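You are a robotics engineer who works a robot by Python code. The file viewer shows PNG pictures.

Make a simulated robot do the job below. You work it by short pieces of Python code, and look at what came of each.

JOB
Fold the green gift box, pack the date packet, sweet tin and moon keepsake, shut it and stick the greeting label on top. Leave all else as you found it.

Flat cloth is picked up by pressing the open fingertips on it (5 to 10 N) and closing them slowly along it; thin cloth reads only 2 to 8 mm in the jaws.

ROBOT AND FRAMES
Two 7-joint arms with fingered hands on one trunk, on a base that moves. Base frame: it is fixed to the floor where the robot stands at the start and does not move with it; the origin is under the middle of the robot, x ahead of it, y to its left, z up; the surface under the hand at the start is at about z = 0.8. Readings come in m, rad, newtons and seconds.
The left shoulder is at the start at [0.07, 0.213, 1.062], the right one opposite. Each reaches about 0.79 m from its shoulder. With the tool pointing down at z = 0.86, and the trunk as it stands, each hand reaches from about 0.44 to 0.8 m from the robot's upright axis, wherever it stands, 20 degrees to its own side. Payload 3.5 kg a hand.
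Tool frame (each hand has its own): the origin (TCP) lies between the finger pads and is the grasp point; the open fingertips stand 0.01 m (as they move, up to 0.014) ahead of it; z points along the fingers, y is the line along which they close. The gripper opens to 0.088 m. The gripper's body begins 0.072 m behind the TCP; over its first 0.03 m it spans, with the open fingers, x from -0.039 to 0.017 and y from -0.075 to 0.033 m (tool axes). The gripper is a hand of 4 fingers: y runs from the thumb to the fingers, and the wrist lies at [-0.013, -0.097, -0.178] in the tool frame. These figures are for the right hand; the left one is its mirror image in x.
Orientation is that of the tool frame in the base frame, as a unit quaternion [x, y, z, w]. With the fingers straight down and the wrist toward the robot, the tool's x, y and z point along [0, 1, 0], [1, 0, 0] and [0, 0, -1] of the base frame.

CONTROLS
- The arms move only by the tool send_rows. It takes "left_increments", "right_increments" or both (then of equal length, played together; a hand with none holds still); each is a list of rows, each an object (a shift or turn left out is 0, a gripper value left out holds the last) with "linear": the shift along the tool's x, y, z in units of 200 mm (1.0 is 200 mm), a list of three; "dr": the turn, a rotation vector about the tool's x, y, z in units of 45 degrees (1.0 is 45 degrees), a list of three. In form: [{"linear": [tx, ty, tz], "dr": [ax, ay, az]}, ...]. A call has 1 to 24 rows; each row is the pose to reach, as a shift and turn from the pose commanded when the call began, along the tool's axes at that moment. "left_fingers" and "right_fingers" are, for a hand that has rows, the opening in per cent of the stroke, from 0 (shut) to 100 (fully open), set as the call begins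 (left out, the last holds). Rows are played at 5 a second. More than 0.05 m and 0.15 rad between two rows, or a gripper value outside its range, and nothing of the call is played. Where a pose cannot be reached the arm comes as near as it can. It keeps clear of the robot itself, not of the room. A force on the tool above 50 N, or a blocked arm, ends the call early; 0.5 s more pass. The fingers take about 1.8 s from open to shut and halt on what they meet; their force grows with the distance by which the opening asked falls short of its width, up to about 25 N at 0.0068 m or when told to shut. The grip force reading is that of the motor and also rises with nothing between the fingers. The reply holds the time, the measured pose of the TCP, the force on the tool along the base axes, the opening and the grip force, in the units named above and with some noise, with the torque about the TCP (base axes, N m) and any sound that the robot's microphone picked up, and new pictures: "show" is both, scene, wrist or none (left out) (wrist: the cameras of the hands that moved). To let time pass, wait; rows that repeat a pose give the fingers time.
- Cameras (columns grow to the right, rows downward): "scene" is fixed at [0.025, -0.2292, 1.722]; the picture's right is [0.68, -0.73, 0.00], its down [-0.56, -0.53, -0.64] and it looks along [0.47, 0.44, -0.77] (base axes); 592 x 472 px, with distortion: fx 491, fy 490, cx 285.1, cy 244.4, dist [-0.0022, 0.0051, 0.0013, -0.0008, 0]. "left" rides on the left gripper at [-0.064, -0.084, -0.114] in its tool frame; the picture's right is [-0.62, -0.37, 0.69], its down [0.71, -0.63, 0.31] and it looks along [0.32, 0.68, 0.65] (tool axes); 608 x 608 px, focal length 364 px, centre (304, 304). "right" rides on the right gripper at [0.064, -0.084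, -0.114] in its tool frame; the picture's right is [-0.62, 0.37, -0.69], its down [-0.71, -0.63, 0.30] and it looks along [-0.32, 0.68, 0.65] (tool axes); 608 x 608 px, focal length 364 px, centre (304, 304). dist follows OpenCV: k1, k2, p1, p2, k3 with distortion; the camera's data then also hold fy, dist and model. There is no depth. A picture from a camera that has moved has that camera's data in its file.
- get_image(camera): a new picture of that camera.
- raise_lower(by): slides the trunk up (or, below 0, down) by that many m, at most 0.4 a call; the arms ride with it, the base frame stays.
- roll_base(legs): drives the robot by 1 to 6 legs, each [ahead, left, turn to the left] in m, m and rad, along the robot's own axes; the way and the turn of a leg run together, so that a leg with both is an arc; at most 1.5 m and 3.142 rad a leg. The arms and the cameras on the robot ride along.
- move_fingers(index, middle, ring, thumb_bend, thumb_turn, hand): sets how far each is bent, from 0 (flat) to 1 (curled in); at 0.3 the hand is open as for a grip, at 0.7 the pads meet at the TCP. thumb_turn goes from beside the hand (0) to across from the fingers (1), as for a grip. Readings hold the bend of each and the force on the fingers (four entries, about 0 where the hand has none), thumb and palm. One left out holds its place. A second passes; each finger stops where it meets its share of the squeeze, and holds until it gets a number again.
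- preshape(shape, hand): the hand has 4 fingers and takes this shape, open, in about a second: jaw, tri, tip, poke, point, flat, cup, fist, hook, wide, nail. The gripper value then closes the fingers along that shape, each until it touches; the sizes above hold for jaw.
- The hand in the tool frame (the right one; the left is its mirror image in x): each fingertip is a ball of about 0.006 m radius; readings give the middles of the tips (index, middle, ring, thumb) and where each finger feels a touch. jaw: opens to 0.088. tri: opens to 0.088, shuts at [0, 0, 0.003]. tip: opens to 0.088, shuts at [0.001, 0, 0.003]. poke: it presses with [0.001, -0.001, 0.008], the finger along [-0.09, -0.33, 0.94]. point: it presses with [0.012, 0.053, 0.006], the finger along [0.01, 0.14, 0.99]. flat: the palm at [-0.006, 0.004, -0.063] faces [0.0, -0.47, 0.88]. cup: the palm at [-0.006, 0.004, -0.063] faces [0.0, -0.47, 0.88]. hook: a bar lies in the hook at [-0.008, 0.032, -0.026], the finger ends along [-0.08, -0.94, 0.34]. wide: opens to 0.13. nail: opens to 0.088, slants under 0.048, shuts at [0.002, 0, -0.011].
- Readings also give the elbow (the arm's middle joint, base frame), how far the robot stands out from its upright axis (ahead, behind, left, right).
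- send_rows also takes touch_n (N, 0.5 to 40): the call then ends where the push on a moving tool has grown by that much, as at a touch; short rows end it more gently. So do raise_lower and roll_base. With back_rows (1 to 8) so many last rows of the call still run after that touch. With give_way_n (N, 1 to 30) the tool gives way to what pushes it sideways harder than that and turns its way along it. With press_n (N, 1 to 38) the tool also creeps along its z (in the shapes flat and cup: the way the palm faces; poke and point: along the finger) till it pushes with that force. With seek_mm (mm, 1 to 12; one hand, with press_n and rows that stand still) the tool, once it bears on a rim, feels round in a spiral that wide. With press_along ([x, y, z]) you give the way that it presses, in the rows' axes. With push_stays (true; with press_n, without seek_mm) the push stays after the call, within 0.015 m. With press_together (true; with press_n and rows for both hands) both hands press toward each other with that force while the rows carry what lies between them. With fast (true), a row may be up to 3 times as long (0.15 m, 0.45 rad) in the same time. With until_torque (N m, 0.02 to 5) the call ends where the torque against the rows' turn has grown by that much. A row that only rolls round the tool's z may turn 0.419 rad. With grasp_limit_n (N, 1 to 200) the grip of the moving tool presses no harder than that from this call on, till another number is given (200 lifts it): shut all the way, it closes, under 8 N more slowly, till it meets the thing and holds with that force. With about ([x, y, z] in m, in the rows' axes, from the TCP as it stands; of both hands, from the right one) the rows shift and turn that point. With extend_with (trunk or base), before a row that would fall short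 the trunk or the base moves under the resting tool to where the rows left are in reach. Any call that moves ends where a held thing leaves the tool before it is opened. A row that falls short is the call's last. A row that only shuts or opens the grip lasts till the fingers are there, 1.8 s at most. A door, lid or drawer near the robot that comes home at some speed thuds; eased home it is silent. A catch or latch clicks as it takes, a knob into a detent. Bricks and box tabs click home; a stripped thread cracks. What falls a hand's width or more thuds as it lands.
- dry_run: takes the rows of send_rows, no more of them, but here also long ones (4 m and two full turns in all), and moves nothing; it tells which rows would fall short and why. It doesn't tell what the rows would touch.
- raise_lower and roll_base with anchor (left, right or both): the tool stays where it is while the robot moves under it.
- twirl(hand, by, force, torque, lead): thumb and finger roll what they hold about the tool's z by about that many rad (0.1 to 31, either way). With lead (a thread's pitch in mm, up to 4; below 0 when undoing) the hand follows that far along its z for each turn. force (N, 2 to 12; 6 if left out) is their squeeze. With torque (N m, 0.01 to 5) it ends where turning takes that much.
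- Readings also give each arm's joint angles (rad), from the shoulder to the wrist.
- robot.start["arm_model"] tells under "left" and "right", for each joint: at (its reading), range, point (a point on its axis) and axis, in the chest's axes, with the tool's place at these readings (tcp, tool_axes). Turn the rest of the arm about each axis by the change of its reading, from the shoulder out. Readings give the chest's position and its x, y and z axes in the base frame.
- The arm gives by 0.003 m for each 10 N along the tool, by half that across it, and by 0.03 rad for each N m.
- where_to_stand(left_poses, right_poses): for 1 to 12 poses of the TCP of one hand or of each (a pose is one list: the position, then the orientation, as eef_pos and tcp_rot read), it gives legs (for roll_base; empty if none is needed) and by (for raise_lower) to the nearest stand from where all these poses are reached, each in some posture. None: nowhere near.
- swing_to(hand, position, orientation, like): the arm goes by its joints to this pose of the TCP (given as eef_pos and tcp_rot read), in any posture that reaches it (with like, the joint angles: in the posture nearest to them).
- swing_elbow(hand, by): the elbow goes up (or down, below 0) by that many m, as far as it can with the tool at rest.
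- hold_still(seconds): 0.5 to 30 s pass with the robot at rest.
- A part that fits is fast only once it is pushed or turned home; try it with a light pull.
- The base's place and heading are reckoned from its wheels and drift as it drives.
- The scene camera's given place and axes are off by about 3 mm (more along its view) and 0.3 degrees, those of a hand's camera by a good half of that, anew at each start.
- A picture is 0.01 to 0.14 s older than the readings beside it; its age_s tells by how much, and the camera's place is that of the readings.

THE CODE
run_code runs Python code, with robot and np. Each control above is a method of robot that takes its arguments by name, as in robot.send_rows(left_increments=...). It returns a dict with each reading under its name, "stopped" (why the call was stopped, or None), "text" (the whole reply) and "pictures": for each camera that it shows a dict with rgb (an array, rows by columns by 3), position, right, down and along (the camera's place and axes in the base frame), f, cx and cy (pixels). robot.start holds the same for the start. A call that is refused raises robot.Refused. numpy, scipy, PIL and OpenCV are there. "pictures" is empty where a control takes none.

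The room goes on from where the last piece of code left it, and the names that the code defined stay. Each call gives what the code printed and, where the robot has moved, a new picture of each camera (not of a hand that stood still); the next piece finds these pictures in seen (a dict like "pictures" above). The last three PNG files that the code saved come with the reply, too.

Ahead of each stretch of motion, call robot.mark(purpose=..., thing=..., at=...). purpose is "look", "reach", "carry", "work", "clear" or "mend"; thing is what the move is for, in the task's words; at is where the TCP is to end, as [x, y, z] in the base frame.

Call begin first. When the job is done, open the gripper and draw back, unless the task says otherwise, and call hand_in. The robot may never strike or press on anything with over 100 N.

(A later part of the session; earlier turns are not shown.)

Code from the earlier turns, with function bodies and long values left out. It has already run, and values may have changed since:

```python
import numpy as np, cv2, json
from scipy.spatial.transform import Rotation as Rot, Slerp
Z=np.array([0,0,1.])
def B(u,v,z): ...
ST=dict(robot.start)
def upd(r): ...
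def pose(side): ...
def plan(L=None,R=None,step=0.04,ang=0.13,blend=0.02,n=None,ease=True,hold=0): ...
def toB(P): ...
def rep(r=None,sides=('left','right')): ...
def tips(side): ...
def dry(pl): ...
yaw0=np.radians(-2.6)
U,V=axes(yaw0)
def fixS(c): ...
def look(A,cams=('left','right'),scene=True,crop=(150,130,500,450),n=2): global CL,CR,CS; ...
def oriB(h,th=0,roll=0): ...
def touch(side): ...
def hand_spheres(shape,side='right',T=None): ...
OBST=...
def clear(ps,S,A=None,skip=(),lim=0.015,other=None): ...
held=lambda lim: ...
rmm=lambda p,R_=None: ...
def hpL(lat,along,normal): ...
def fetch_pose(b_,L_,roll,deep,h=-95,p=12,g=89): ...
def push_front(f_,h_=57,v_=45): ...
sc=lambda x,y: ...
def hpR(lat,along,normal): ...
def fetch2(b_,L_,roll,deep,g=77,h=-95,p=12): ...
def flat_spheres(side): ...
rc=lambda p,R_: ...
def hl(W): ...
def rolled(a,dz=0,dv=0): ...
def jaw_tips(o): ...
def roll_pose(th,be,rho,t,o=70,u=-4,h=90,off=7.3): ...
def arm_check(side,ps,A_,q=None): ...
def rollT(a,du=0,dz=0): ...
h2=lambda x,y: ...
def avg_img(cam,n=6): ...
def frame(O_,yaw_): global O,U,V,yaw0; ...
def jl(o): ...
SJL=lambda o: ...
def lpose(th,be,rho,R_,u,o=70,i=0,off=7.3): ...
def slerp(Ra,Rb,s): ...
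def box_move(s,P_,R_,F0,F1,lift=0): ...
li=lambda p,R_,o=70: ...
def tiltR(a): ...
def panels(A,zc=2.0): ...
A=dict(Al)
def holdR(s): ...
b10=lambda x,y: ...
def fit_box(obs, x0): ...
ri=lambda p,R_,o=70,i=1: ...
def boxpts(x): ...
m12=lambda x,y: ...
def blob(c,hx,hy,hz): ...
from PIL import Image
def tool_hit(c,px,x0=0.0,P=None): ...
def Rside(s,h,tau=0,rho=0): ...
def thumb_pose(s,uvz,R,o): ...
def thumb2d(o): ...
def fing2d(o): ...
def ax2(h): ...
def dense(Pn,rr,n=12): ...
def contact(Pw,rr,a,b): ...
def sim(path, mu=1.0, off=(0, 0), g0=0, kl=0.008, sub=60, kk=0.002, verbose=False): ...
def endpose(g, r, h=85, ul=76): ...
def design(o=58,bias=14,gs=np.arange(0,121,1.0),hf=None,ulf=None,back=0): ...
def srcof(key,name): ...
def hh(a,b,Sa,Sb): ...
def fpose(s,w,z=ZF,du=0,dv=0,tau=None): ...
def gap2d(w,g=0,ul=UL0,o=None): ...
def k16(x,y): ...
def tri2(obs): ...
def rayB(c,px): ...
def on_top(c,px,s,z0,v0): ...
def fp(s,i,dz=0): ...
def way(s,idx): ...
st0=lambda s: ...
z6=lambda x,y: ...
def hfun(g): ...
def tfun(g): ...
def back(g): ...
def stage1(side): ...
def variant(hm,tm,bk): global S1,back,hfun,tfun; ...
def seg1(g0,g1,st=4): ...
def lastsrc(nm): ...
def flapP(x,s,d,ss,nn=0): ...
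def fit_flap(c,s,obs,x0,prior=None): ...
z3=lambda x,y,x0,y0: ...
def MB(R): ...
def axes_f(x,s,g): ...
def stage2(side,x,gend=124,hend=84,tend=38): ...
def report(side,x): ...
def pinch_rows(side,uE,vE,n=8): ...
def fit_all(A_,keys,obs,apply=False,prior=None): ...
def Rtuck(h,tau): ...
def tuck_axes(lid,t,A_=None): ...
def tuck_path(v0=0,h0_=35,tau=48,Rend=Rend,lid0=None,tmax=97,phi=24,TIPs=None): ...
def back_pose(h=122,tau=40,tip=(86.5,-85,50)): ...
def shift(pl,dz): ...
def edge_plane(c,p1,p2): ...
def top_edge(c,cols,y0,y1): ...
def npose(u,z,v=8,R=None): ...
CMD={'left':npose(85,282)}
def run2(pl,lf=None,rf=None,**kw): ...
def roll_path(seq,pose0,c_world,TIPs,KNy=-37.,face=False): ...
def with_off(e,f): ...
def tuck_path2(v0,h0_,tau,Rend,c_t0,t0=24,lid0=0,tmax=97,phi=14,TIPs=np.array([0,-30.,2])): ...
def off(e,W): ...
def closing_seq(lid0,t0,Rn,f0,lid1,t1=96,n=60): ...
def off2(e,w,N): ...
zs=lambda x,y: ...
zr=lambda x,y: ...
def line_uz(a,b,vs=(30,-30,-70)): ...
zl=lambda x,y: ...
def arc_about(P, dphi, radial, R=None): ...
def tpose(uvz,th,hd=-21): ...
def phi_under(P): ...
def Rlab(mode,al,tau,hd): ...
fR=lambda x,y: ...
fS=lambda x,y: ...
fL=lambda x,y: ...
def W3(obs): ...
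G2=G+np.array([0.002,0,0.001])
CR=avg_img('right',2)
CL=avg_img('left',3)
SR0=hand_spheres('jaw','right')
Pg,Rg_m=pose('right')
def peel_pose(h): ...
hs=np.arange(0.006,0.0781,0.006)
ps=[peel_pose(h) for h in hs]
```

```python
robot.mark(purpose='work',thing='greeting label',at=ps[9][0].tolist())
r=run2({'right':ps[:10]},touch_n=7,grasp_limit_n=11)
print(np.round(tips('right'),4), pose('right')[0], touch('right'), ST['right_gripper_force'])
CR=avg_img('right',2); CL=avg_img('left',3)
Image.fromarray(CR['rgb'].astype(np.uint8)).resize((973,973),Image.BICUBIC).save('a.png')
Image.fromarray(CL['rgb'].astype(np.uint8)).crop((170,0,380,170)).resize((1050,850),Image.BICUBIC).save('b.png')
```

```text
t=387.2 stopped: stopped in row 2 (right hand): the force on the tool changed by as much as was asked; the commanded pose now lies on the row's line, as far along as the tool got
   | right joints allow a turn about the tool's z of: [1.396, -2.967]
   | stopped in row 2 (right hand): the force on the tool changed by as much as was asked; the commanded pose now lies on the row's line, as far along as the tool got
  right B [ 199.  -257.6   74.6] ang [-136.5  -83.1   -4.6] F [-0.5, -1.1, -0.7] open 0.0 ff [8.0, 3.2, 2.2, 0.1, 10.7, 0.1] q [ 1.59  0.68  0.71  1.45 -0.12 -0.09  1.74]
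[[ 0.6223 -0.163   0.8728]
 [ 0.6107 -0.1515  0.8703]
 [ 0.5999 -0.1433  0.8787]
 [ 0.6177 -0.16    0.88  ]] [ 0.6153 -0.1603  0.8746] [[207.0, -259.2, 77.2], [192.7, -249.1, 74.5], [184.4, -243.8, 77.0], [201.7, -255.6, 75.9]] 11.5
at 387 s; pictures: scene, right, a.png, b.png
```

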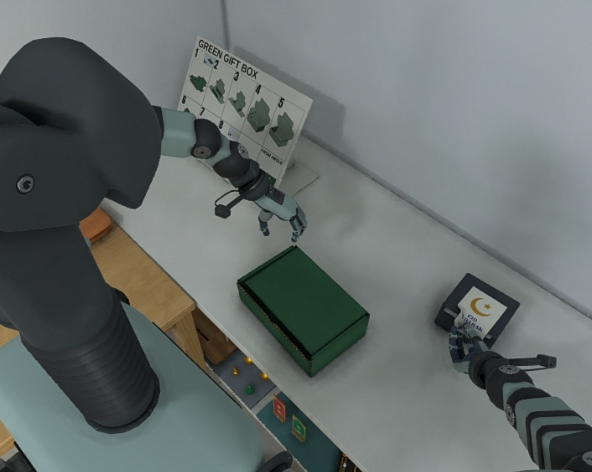

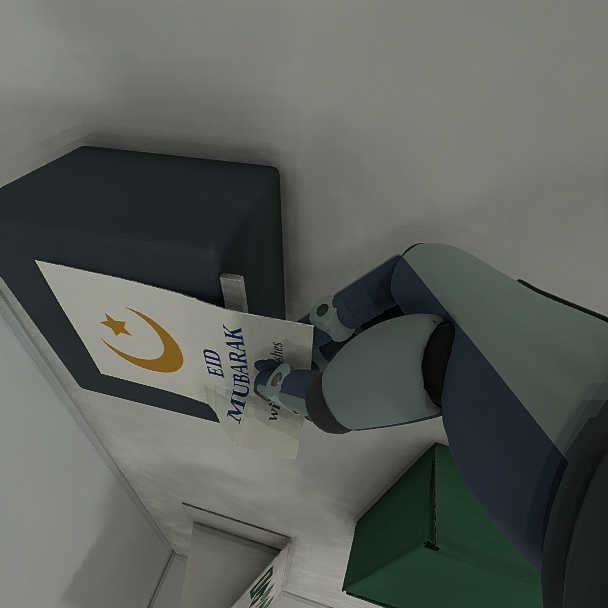

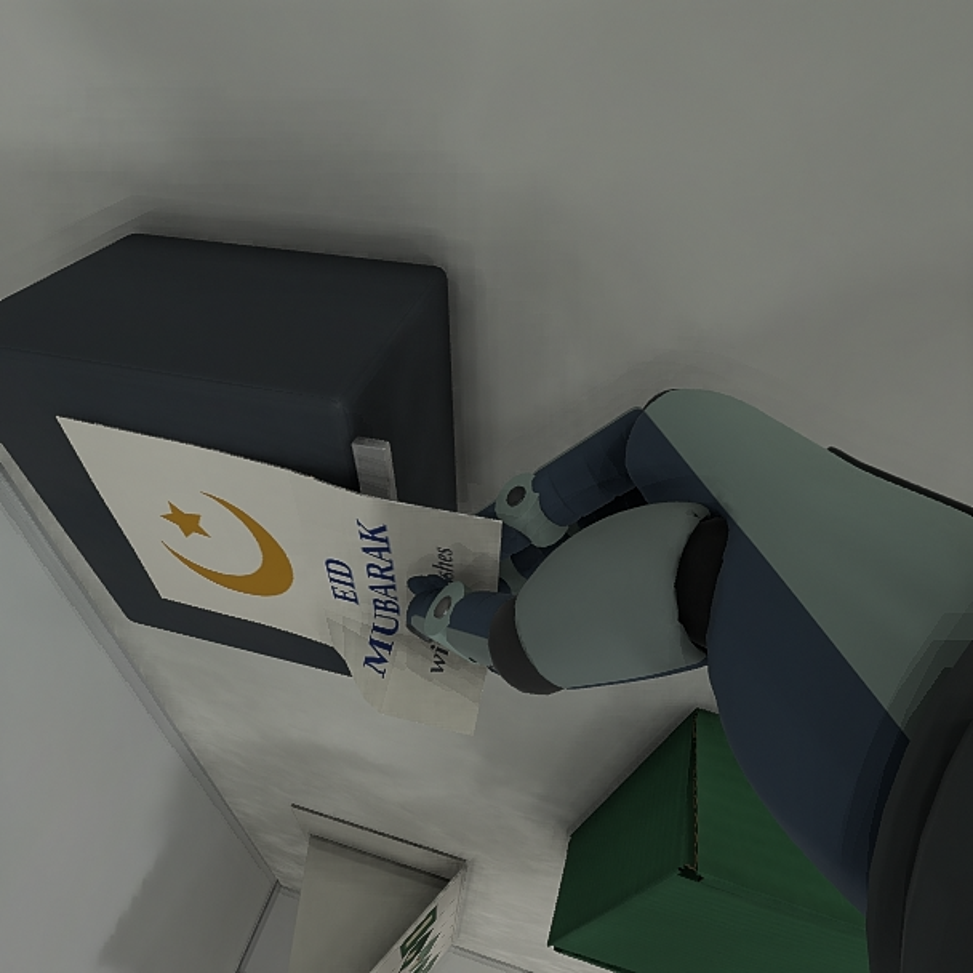

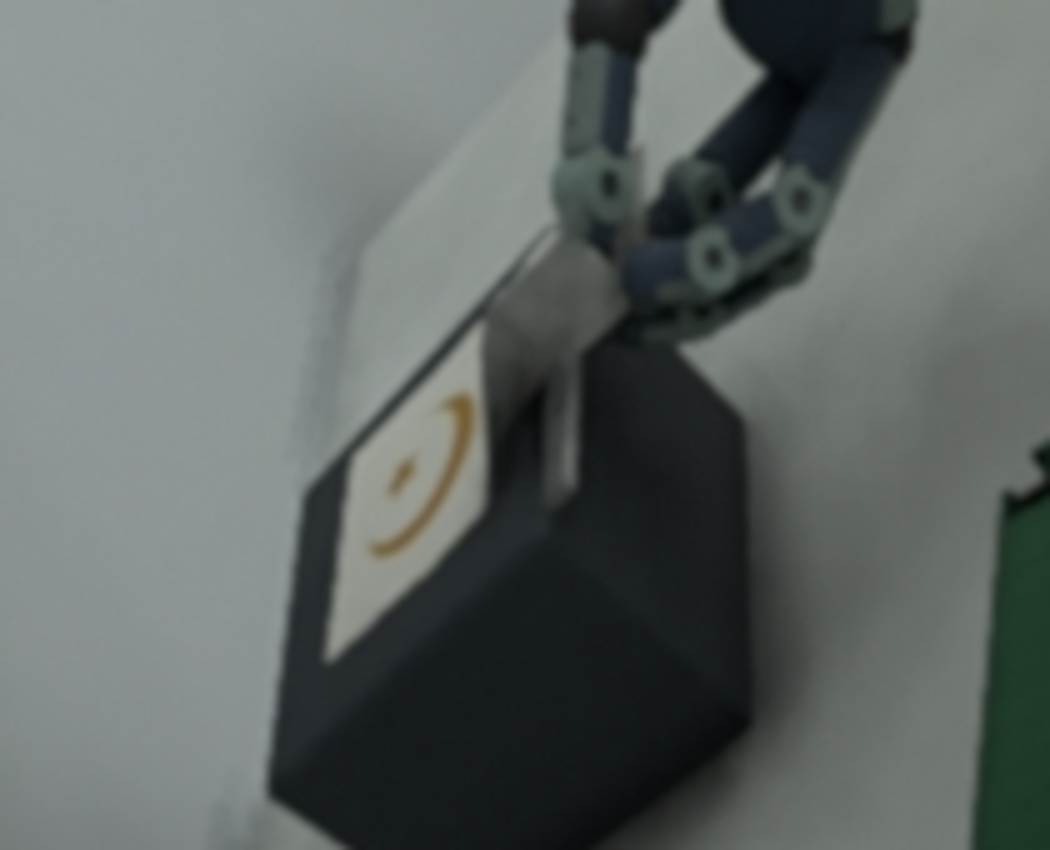

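```python
CS=fixS(avg_img('scene',6)); CR=avg_img('right',3); CL=avg_img('left',6)
def crop(C,box,s,name,g=0.75):
    a=np.clip(C['rgb']/255.,0,1)**g*255
    Image.fromarray(a.astype(np.uint8)).crop(box).resize(((box[2]-box[0])*s,(box[3]-box[1])*s),Image.BICUBIC).save(name)
crop(CR,(170,260,370,480),5,'a.png'); crop(CL,(230,0,350,120),8,'b.png'); crop(CS,(425,270,525,380),9,'c.png')
print(ST['right_bend'],ST['right_fingertips'])
```

```text
[0.7, 0.71, 0.72, 0.7, 1.0] [[0.0069, 0.001, 0.0033], [-0.0092, 0.0048, 0.0032], [-0.0232, -0.0023, 0.0003], [0.001, -0.0057, 0.0015]]
at 387 s; pictures: a.png, b.png, c.png
```

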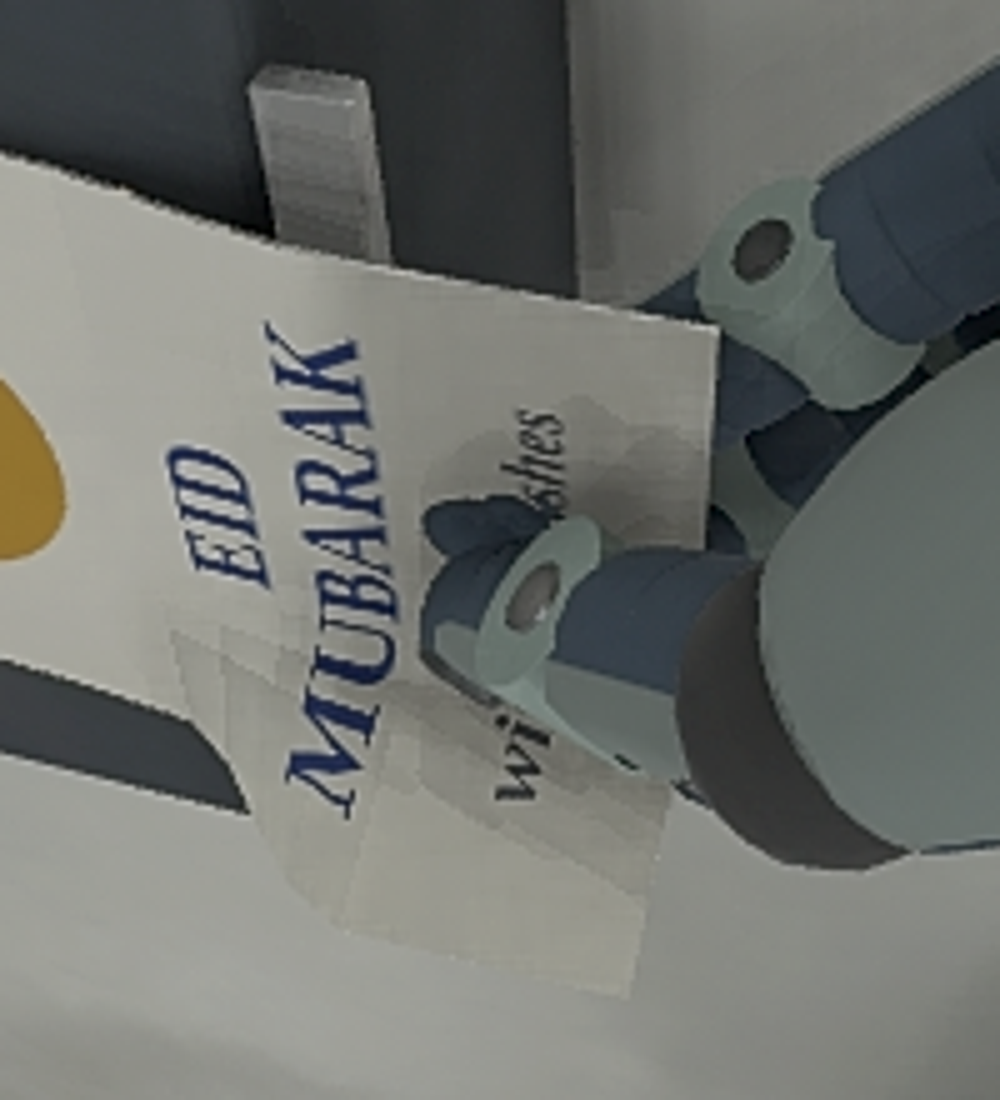

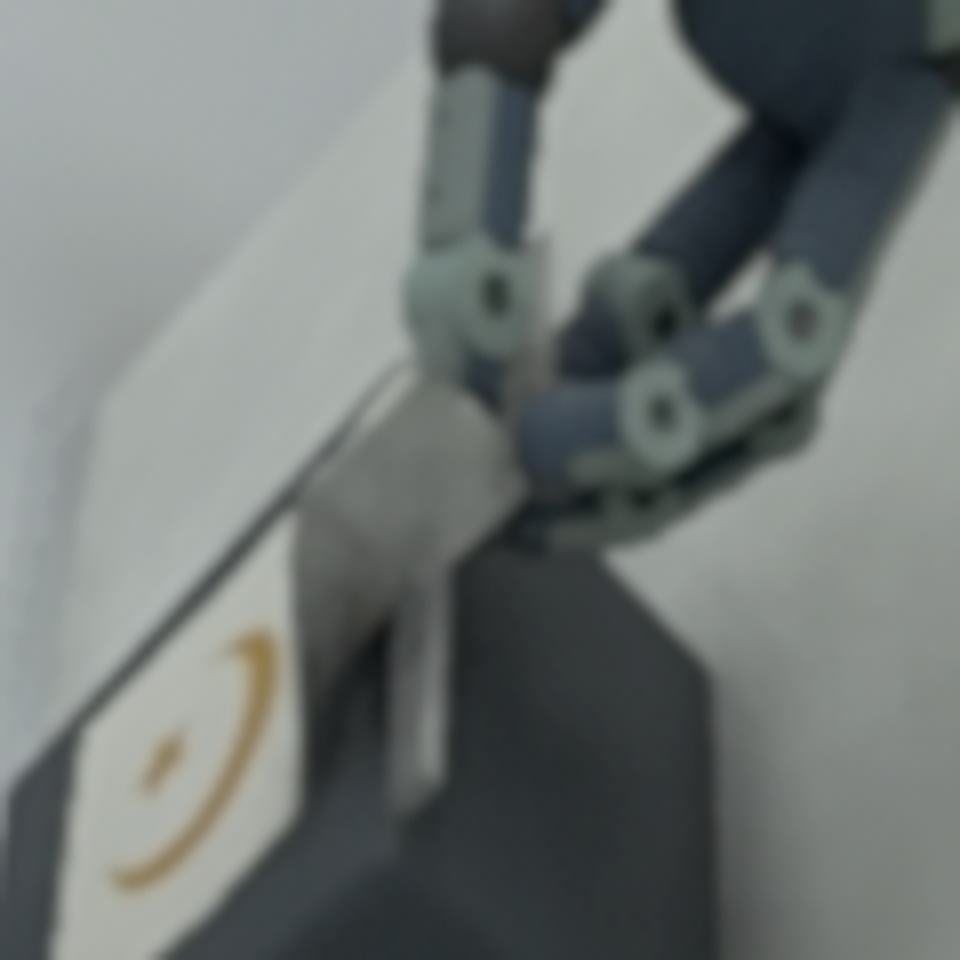

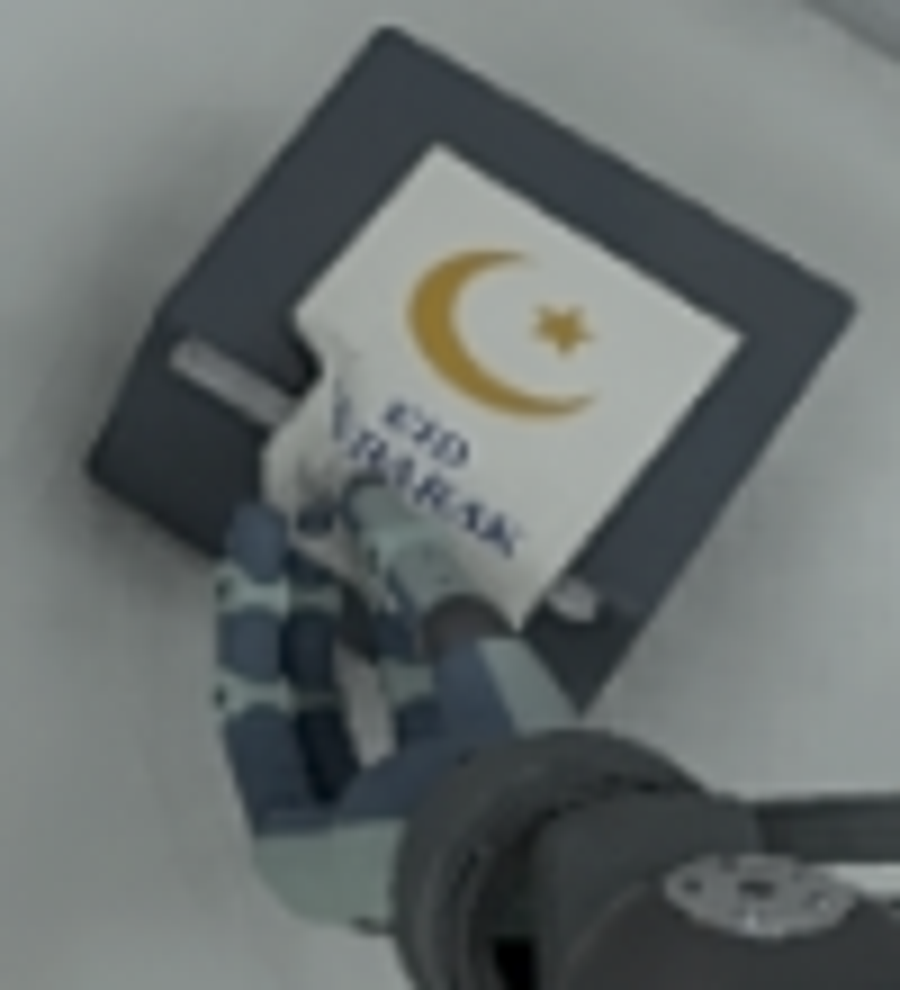

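```python
robot.mark(purpose='mend',thing='greeting label',at=pose('right')[0].tolist())
r=upd(robot.move_fingers(ring=0.58,hand='right')); rep(r,('right',))
print(ST['right_bend'],ST['right_fingertips'],touch('right'),ST['right_gripper_force'])
CS=fixS(avg_img('scene',6)); CR=avg_img('right',3); CL=avg_img('left',6)
crop(CR,(170,260,370,480),5,'a.png'); crop(CL,(230,0,350,120),8,'b.png'); crop(CS,(425,270,525,380),9,'c.png')
```

```text
t=388.1 stopped: None
  right B [ 199.3 -256.2   74.6] ang [-136.3  -83.    -4.6] F [-2.3, -0.5, 0.1] open 0.0 ff [6.2, 5.8, 3.3, 0.0, 9.4, 0.0] q [ 1.59  0.68  0.71  1.44 -0.12 -0.09  1.74]
[0.7, 0.7, 0.71, 0.7, 1.0] [[0.0066, 0.0017, 0.0034], [-0.0086, 0.0038, 0.004], [-0.022, 0.0028, -0.0002], [-0.0003, -0.0048, 0.0023]] [[205.4, -259.2, 75.7], [192.4, -247.1, 72.8], [185.1, -241.4, 73.4], [202.4, -253.8, 75.0]] 12.7
at 388 s; pictures: scene, a.png, b.png, c.png
```

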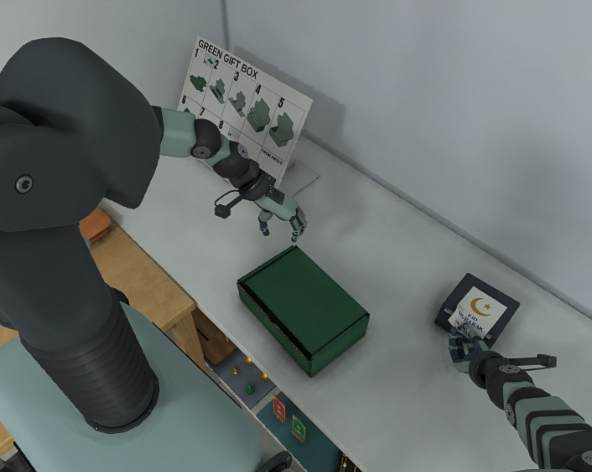

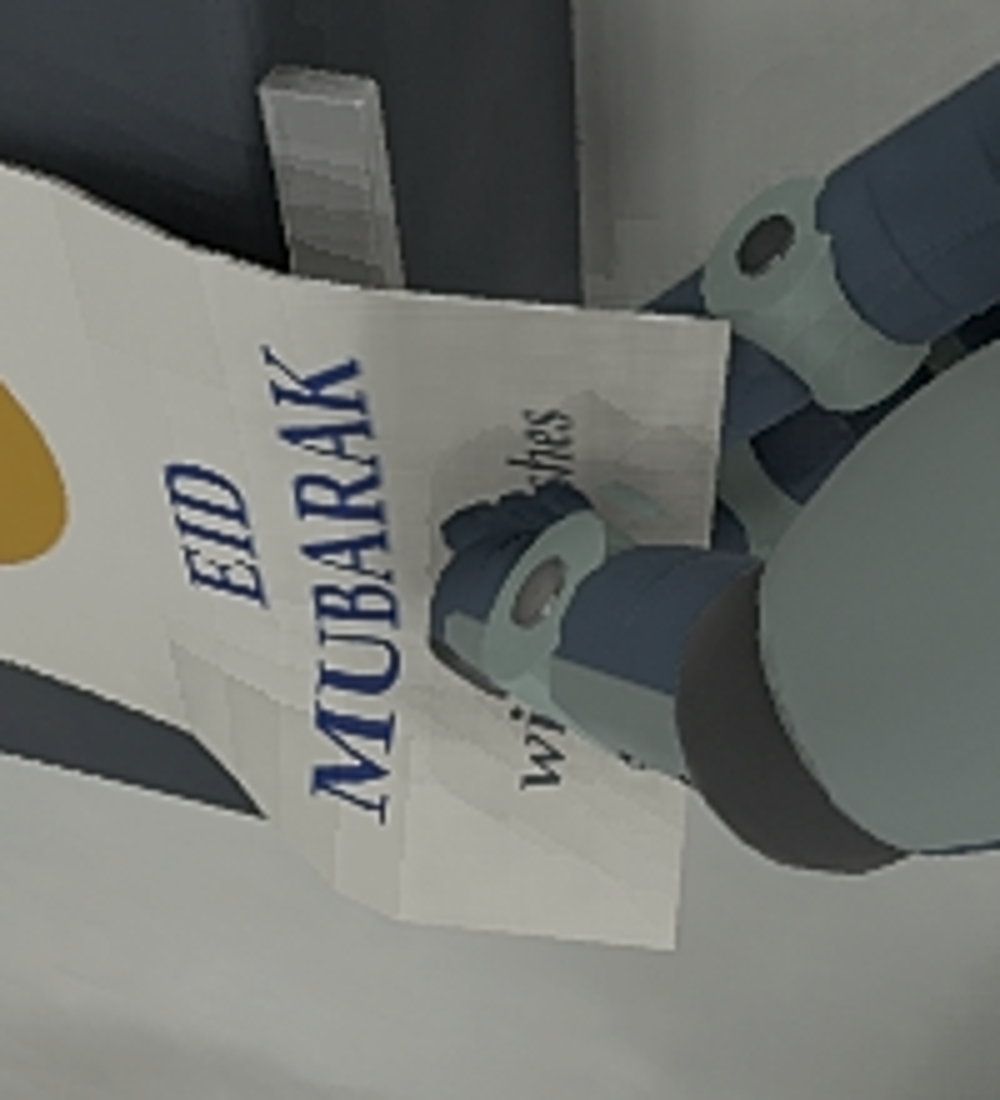

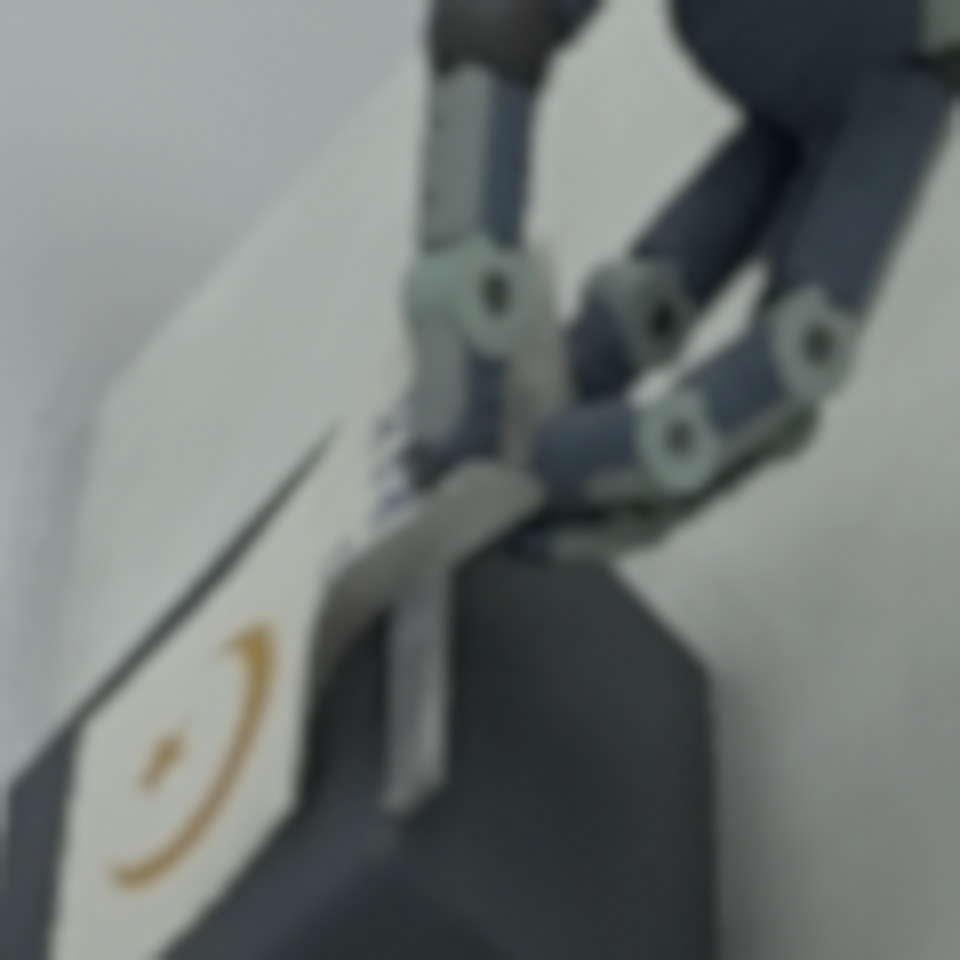

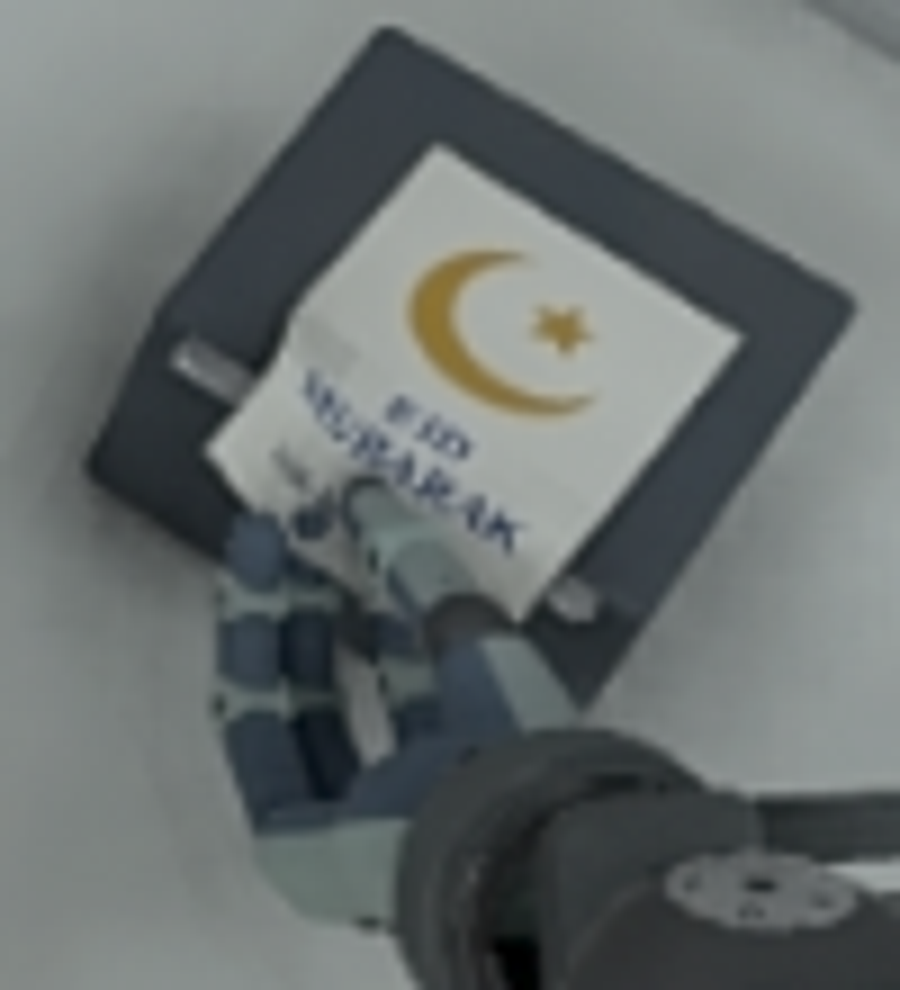

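```python
Pg,Rg_m=pose('right'); CMD.pop('right',None)
def peel_pose(h):
    al=8.3+(25-8.3)*min(1,h/0.036)
    return (Pg+np.array([max(0,h-0.008)*0.36,0,h]),Rlab('sup',al,42,1.7))
hs=np.array([0.004,0.009,0.015,0.021,0.027,0.033,0.039,0.045,0.051,0.057,0.062])
ps=[peel_pose(h) for h in hs]
print(np.degrees(Rot.from_matrix(Rg_m.T@Rlab('sup',8.3,42,1.7)).as_rotvec()))
robot.mark(purpose='work',thing='greeting label',at=ps[-1][0].tolist())
r=run2({'right':ps},touch_n=12)
print(ST['right_bend'],ST['right_fingertips'],touch('right'),ST['right_gripper_force'],pose('right')[0])
CS=fixS(avg_img('scene',6)); CR=avg_img('right',3); CL=avg_img('left',6)
crop(CR,(0,150,400,550),2,'a.png'); crop(CL,(170,0,370,160),5,'b.png'); crop(CS,(415,250,545,380),7,'c.png')
```

```text
[-0.9107  0.2488  0.9312]
t=391.2 stopped: None
   | right joints allow a turn about the tool's z of: [2.618, -6.283]
  right B [ 218.1 -255.1  136.9] ang [-139.7  -64.8  -16.6] F [-0.5, -0.2, -0.1] open 0.0 ff [7.4, 3.2, 0.0, 0.0, 10.9, 0.1] q [ 1.8   0.59  0.73  1.33  0.22 -0.47  2.02]
[0.7, 0.71, 0.58, 0.7, 1.0] [[0.0062, 0.0014, 0.0031], [-0.0091, 0.0027, 0.0013], [-0.0251, 0.017, 0.0043], [-0.0008, -0.0059, 0.0025]] [[224.0, -255.4, 136.4], [213.0, -248.2, 139.4], None, [219.7, -253.8, 138.2]] 10.8 [ 0.6346 -0.1603  0.9369]
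at 391 s; pictures: scene, right, a.png, b.png, c.png
```

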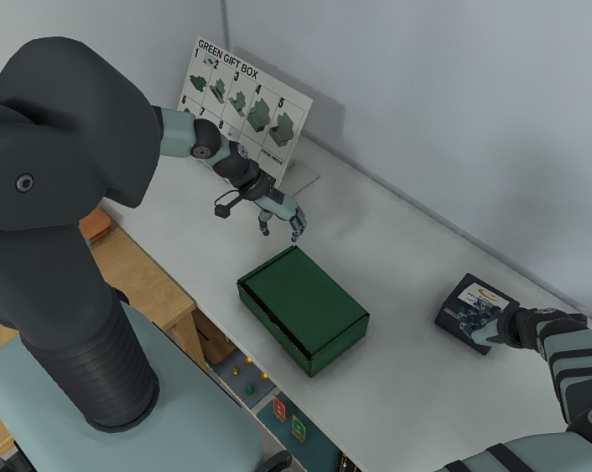

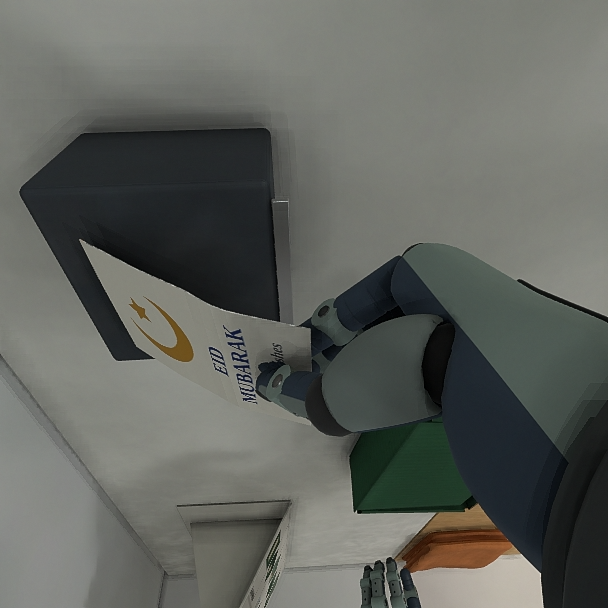

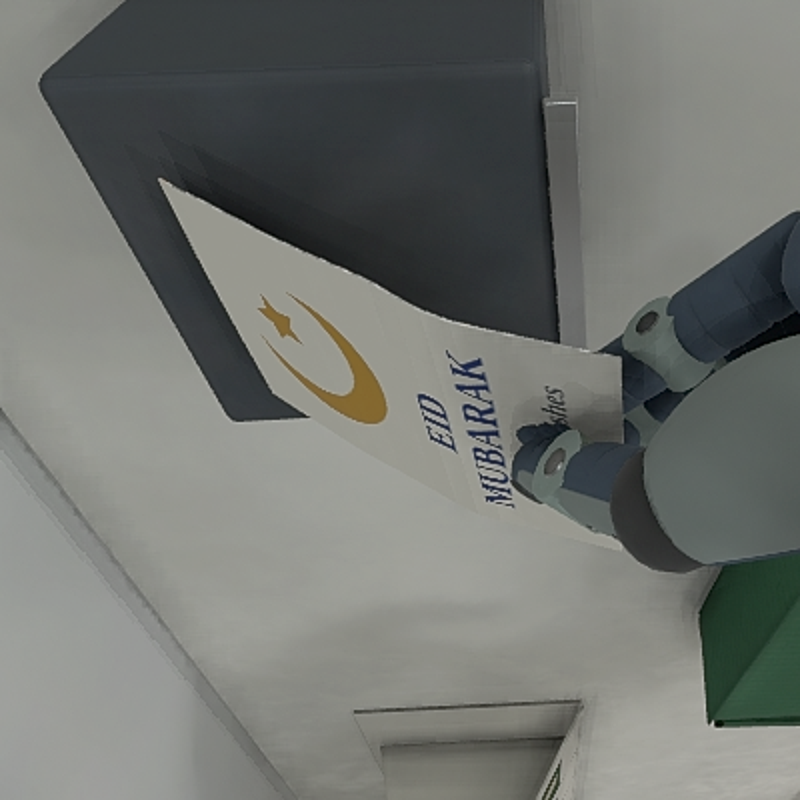

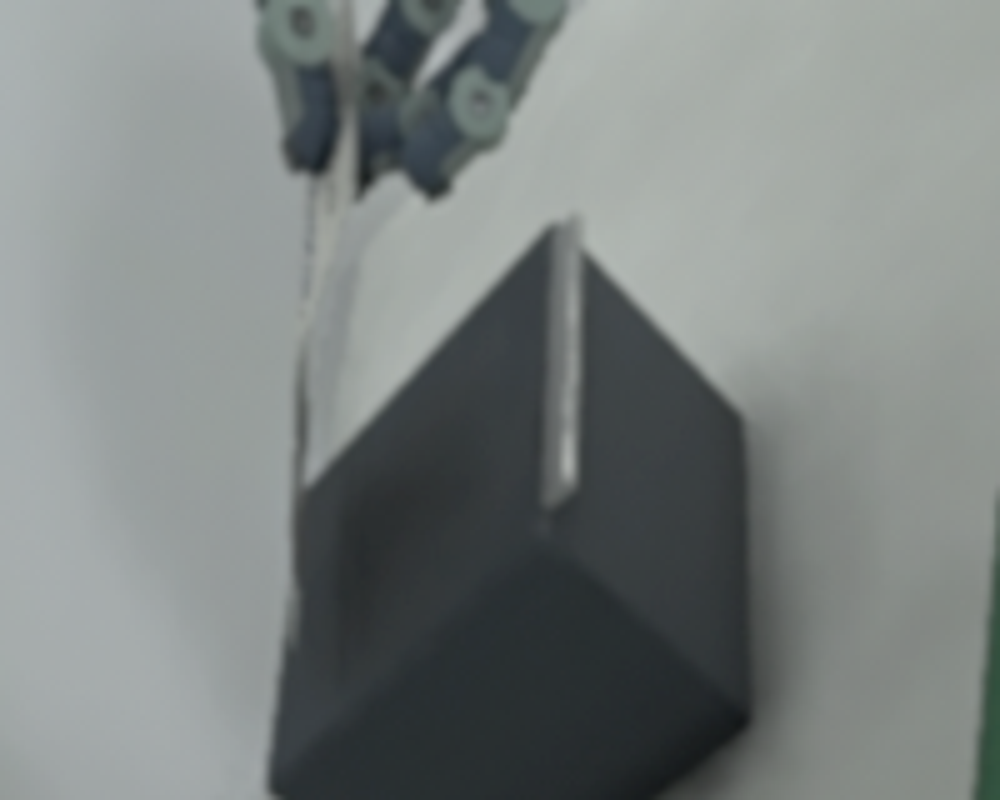

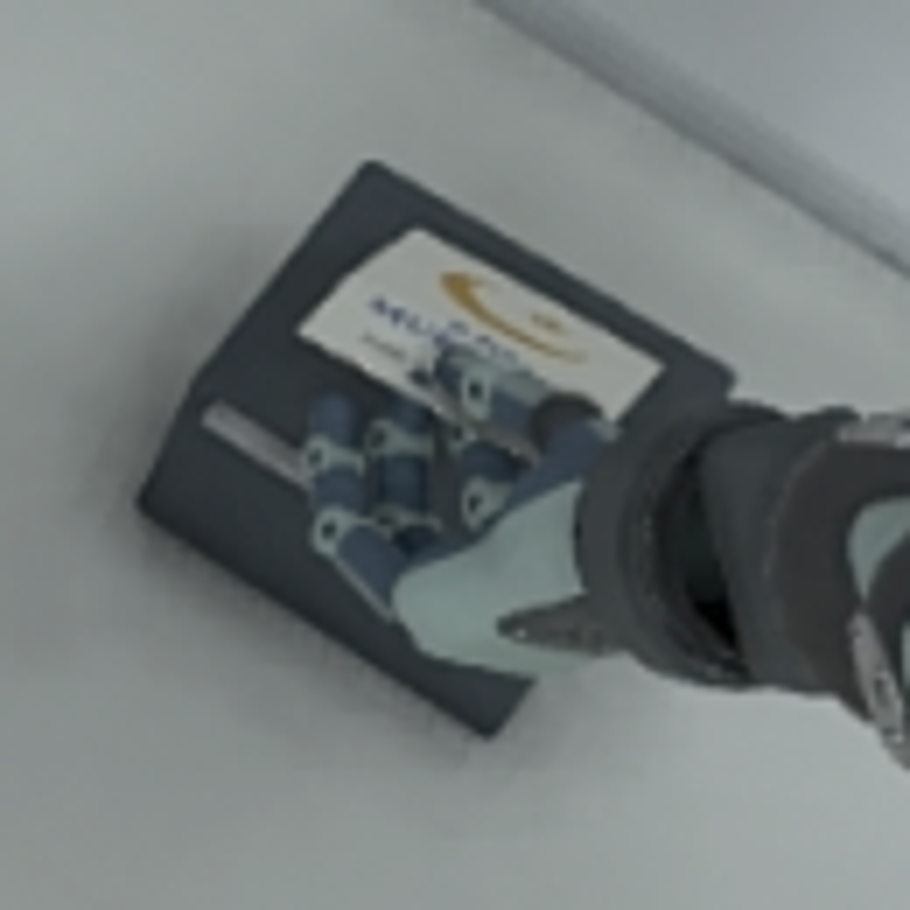

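```python
def cp(box,s): return lambda x,y:(box[0]+(x+0.5)/s-0.5,box[1]+(y+0.5)/s-0.5)
fR=cp((0,150),2); fS=cp((415,250),7); fL=cp((170,0),5)
print('far right',W3([(CR,fR(159,178)),(CS,fS(663,366))]))
print('far left',W3([(CR,fR(273,393)),(CS,fS(417,228))]), W3([(CL,fL(292,645)),(CS,fS(417,228))]))
print('near left',W3([(CR,fR(622,549)),(CS,fS(298,331))]),W3([(CL,fL(415,195)),(CS,fS(298,331))]))
print('stand corner far right',W3([(CR,fR(42,82)),(CS,fS(735,376))]))
print('bar left',W3([(CL,fL(560,500)),(CS,fS(207,418))]))
print(pose('right')[0],np.round(tips('right'),4))
```

```text
far right (array([ 0.7199, -0.1978,  0.891 ]), [0.4, 0.4])
far left (array([ 0.7194, -0.1214,  0.8858]), [0.2, 0.2]) (array([ 0.7188, -0.1216,  0.8852]), [0.6, 0.6])
near left (array([ 0.6216, -0.1222,  0.94  ]), [0.6, 0.6]) (array([ 0.6174, -0.1235,  0.9343]), [6.4, 6.4])
stand corner far right (array([ 0.7414, -0.214 ,  0.879 ]), [0.7, 0.7])
bar left (array([ 0.63  , -0.1085,  0.8717]), [0.9, 0.9])
[ 0.6346 -0.1603  0.9369] [[ 0.6399 -0.1627  0.9329]
 [ 0.6287 -0.1528  0.9366]
 [ 0.6146 -0.1391  0.9273]
 [ 0.6383 -0.158   0.9417]]
at 391 s; pictures: none, as the robot has not moved
```

```python
Pr,Rr=pose('right')
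LABT={n:Rr.T@(np.array(p)-Pr) for n,p in dict(fl=(0.7191,-0.1215,0.8855),fr=(0.7199,-0.1978,0.8865),nl=(0.6216,-0.1222,0.94)).items()}
hdP=np.degrees(yaw0)+1.2
Rp=Rlab('sup',22,42,hdP)
mid=Rp@(LABT['fl']+LABT['fr'])/2; print('far mid rel TCP',np.round([mid@U*1000,mid@V*1000,mid[2]*1000],1))
HOV=B(64.5,-19.7,75.5+13)-mid; print('hover',np.round(toB(HOV),1))
SR0=hand_spheres('jaw','right'); SL52=hand_spheres('jaw','left')
LW2=(B(45,62,128),oriB(-88,0))
pl=plan(L=[LW2],R=[(Pr+np.array([-0.03,0.012,0.025]),Rr),(B(-12,-90,160),Rp),(HOV+Z*0.012,Rp),(HOV,Rp)],step=0.032,ang=0.1,blend=0.03)
print(len(pl['right'])); print([np.round(toB(p[0])).tolist() for p in pl['right']])
print(dry(pl))
print(clear(pl['right'],SR0,A,other=(SL52,pl['left']),lim=0.04))
print(clear(pl['left'],SL52,A,lim=0.04))
for h in (45,35,30,26):
    for al in (15,22,28):
        Rq=Rlab('sup',al,42,hdP); print(h,al,clear([(B(64.5-np.sqrt(99.5**2-h**2),-19.7,73+h),Rq)],SR0,A,lim=0.03,skip=[n for n in panels(A) if n not in ('lid','f','sr','tr')]))
```

```text
far mid rel TCP [ 87.6   0.8 -46. ]
hover [-23.1 -20.5 134.5]
13
[[205.0, -252.0, 147.0], [180.0, -240.0, 159.0], [155.0, -222.0, 162.0], [131.0, -203.0, 161.0], [107.0, -184.0, 161.0], [83.0, -165.0, 161.0], [59.0, -146.0, 161.0], [35.0, -127.0, 160.0], [11.0, -108.0, 160.0], [-9.0, -84.0, 158.0], [-18.0, -55.0, 153.0], [-22.0, -26.0, 145.0], [-23.0, -21.0, 135.0]]
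every row is in reach
left fingertips at the last pose, as now bent (base frame): [[0.498, 0.149, 0.925], [0.511, 0.148, 0.926], [0.525, 0.147, 0.929], [0.508, 0.208, 0.926]]
right fingertips at the last pose, as now bent (base frame): [[0.43, 0.1, 0.93], [0.421, 0.111, 0.932], [0.409, 0.126, 0.924], [0.429, 0.104, 0.939]]
{'fingers/f': (35, 12)}
{}
45 15 {'body/f': (23, 0), 'body/lid': (30, 0), 'fingers/f': (14, 0), 'fingers/lid': (20, 0)}
45 22 {'body/f': (29, 0), 'fingers/f': (19, 0), 'fingers/lid': (25, 0)}
45 28 {'fingers/f': (24, 0), 'fingers/lid': (28, 0)}
35 15 {'body/f': (12, 0), 'body/lid': (21, 0), 'fingers/f': (3, 0), 'fingers/lid': (12, 0)}
35 22 {'body/f': (18, 0), 'body/lid': (27, 0), 'fingers/f': (8, 0), 'fingers/lid': (16, 0)}
35 28 {'body/f': (23, 0), 'fingers/f': (13, 0), 'fingers/lid': (18, 0)}
30 15 {'body/f': (7, 0), 'body/lid': (17, 0), 'fingers/f': (-2, 0), 'fingers/lid': (8, 0)}
30 22 {'body/f': (13, 0), 'body/lid': (22, 0), 'fingers/f': (3, 0), 'fingers/lid': (11, 0)}
30 28 {'body/f': (18, 0), 'body/lid': (27, 0), 'fingers/f': (8, 0), 'fingers/lid': (13, 0)}
26 15 {'body/f': (3, 0), 'body/lid': (14, 0), 'fingers/f': (-6, 0), 'fingers/lid': (4, 0), 'thumb/lid': (29, 0)}
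26 22 {'body/f': (9, 0), 'body/lid': (19, 0), 'fingers/f': (-1, 0), 'fingers/lid': (7, 0), 'thumb/lid': (29, 0)}
26 28 {'body/f': (14, 0), 'body/lid': (24, 0), 'fingers/f': (5, 0), 'fingers/lid': (9, 0), 'thumb/lid': (28, 0)}
at 391 s; pictures: scene
```

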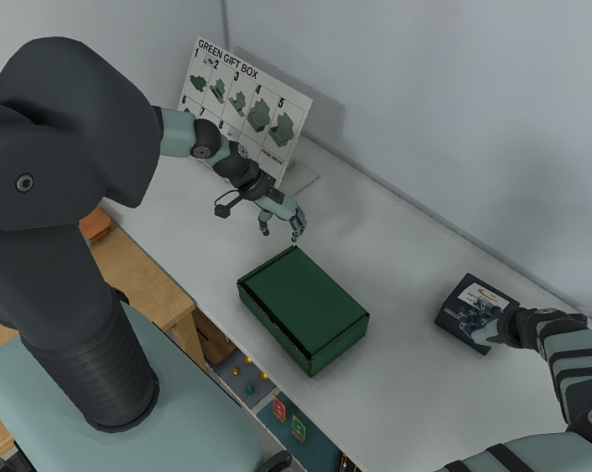

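```python
LW2=(B(60,90,128),oriB(-88,0))
pl=plan(L=[LW2],R=[(Pr+np.array([-0.03,0.012,0.025]),Rr),(B(-12,-90,160),Rp),(HOV+Z*0.012,Rp),(HOV,Rp)],step=0.03,ang=0.1,blend=0.03)
CMD.pop('left',None); CMD.pop('right',None)
robot.mark(purpose='carry',thing='greeting label',at=HOV.tolist())
r=run2(pl)
print(ST['right_fingertips'],touch('right'),ST['right_gripper_force'])
look(A,crop=(230,230,420,420),n=3)
```

```text
t=394.5 stopped: None
   | left joints allow a turn about the tool's z of: [2.269, -5.76]
   | right joints allow a turn about the tool's z of: [2.793, -0.524]
  left B [ 60.7  90.9 128.6] ang [-96.    0.3   0. ] F [-0.2, 0.5, 0.9] open 0.0464 ff [0.0, 0.0, 0.0, 0.0, 0.1, 0.0] q [ 1.88  0.64  0.72  1.35  0.4  -0.84 -2.18]
  right B [-25.8 -22.9 133.4] ang [-146.1  -67.7  -14.7] F [-0.1, 0.3, 0.7] open 0.0 ff [6.9, 3.4, 0.0, 0.0, 10.6, 0.0] q [1.82 0.05 0.98 2.03 0.52 0.56 2.84]
[[0.0062, 0.0014, 0.0031], [-0.0091, 0.0027, 0.0013], [-0.0251, 0.017, 0.0043], [-0.0008, -0.0059, 0.0025]] [[-19.1, -24.5, 134.0], [-30.0, -15.1, 136.8], None, [-23.7, -21.3, 134.4]] 10.4
at 394 s; pictures: scene, right, left, a.png, b.png, c.png
```

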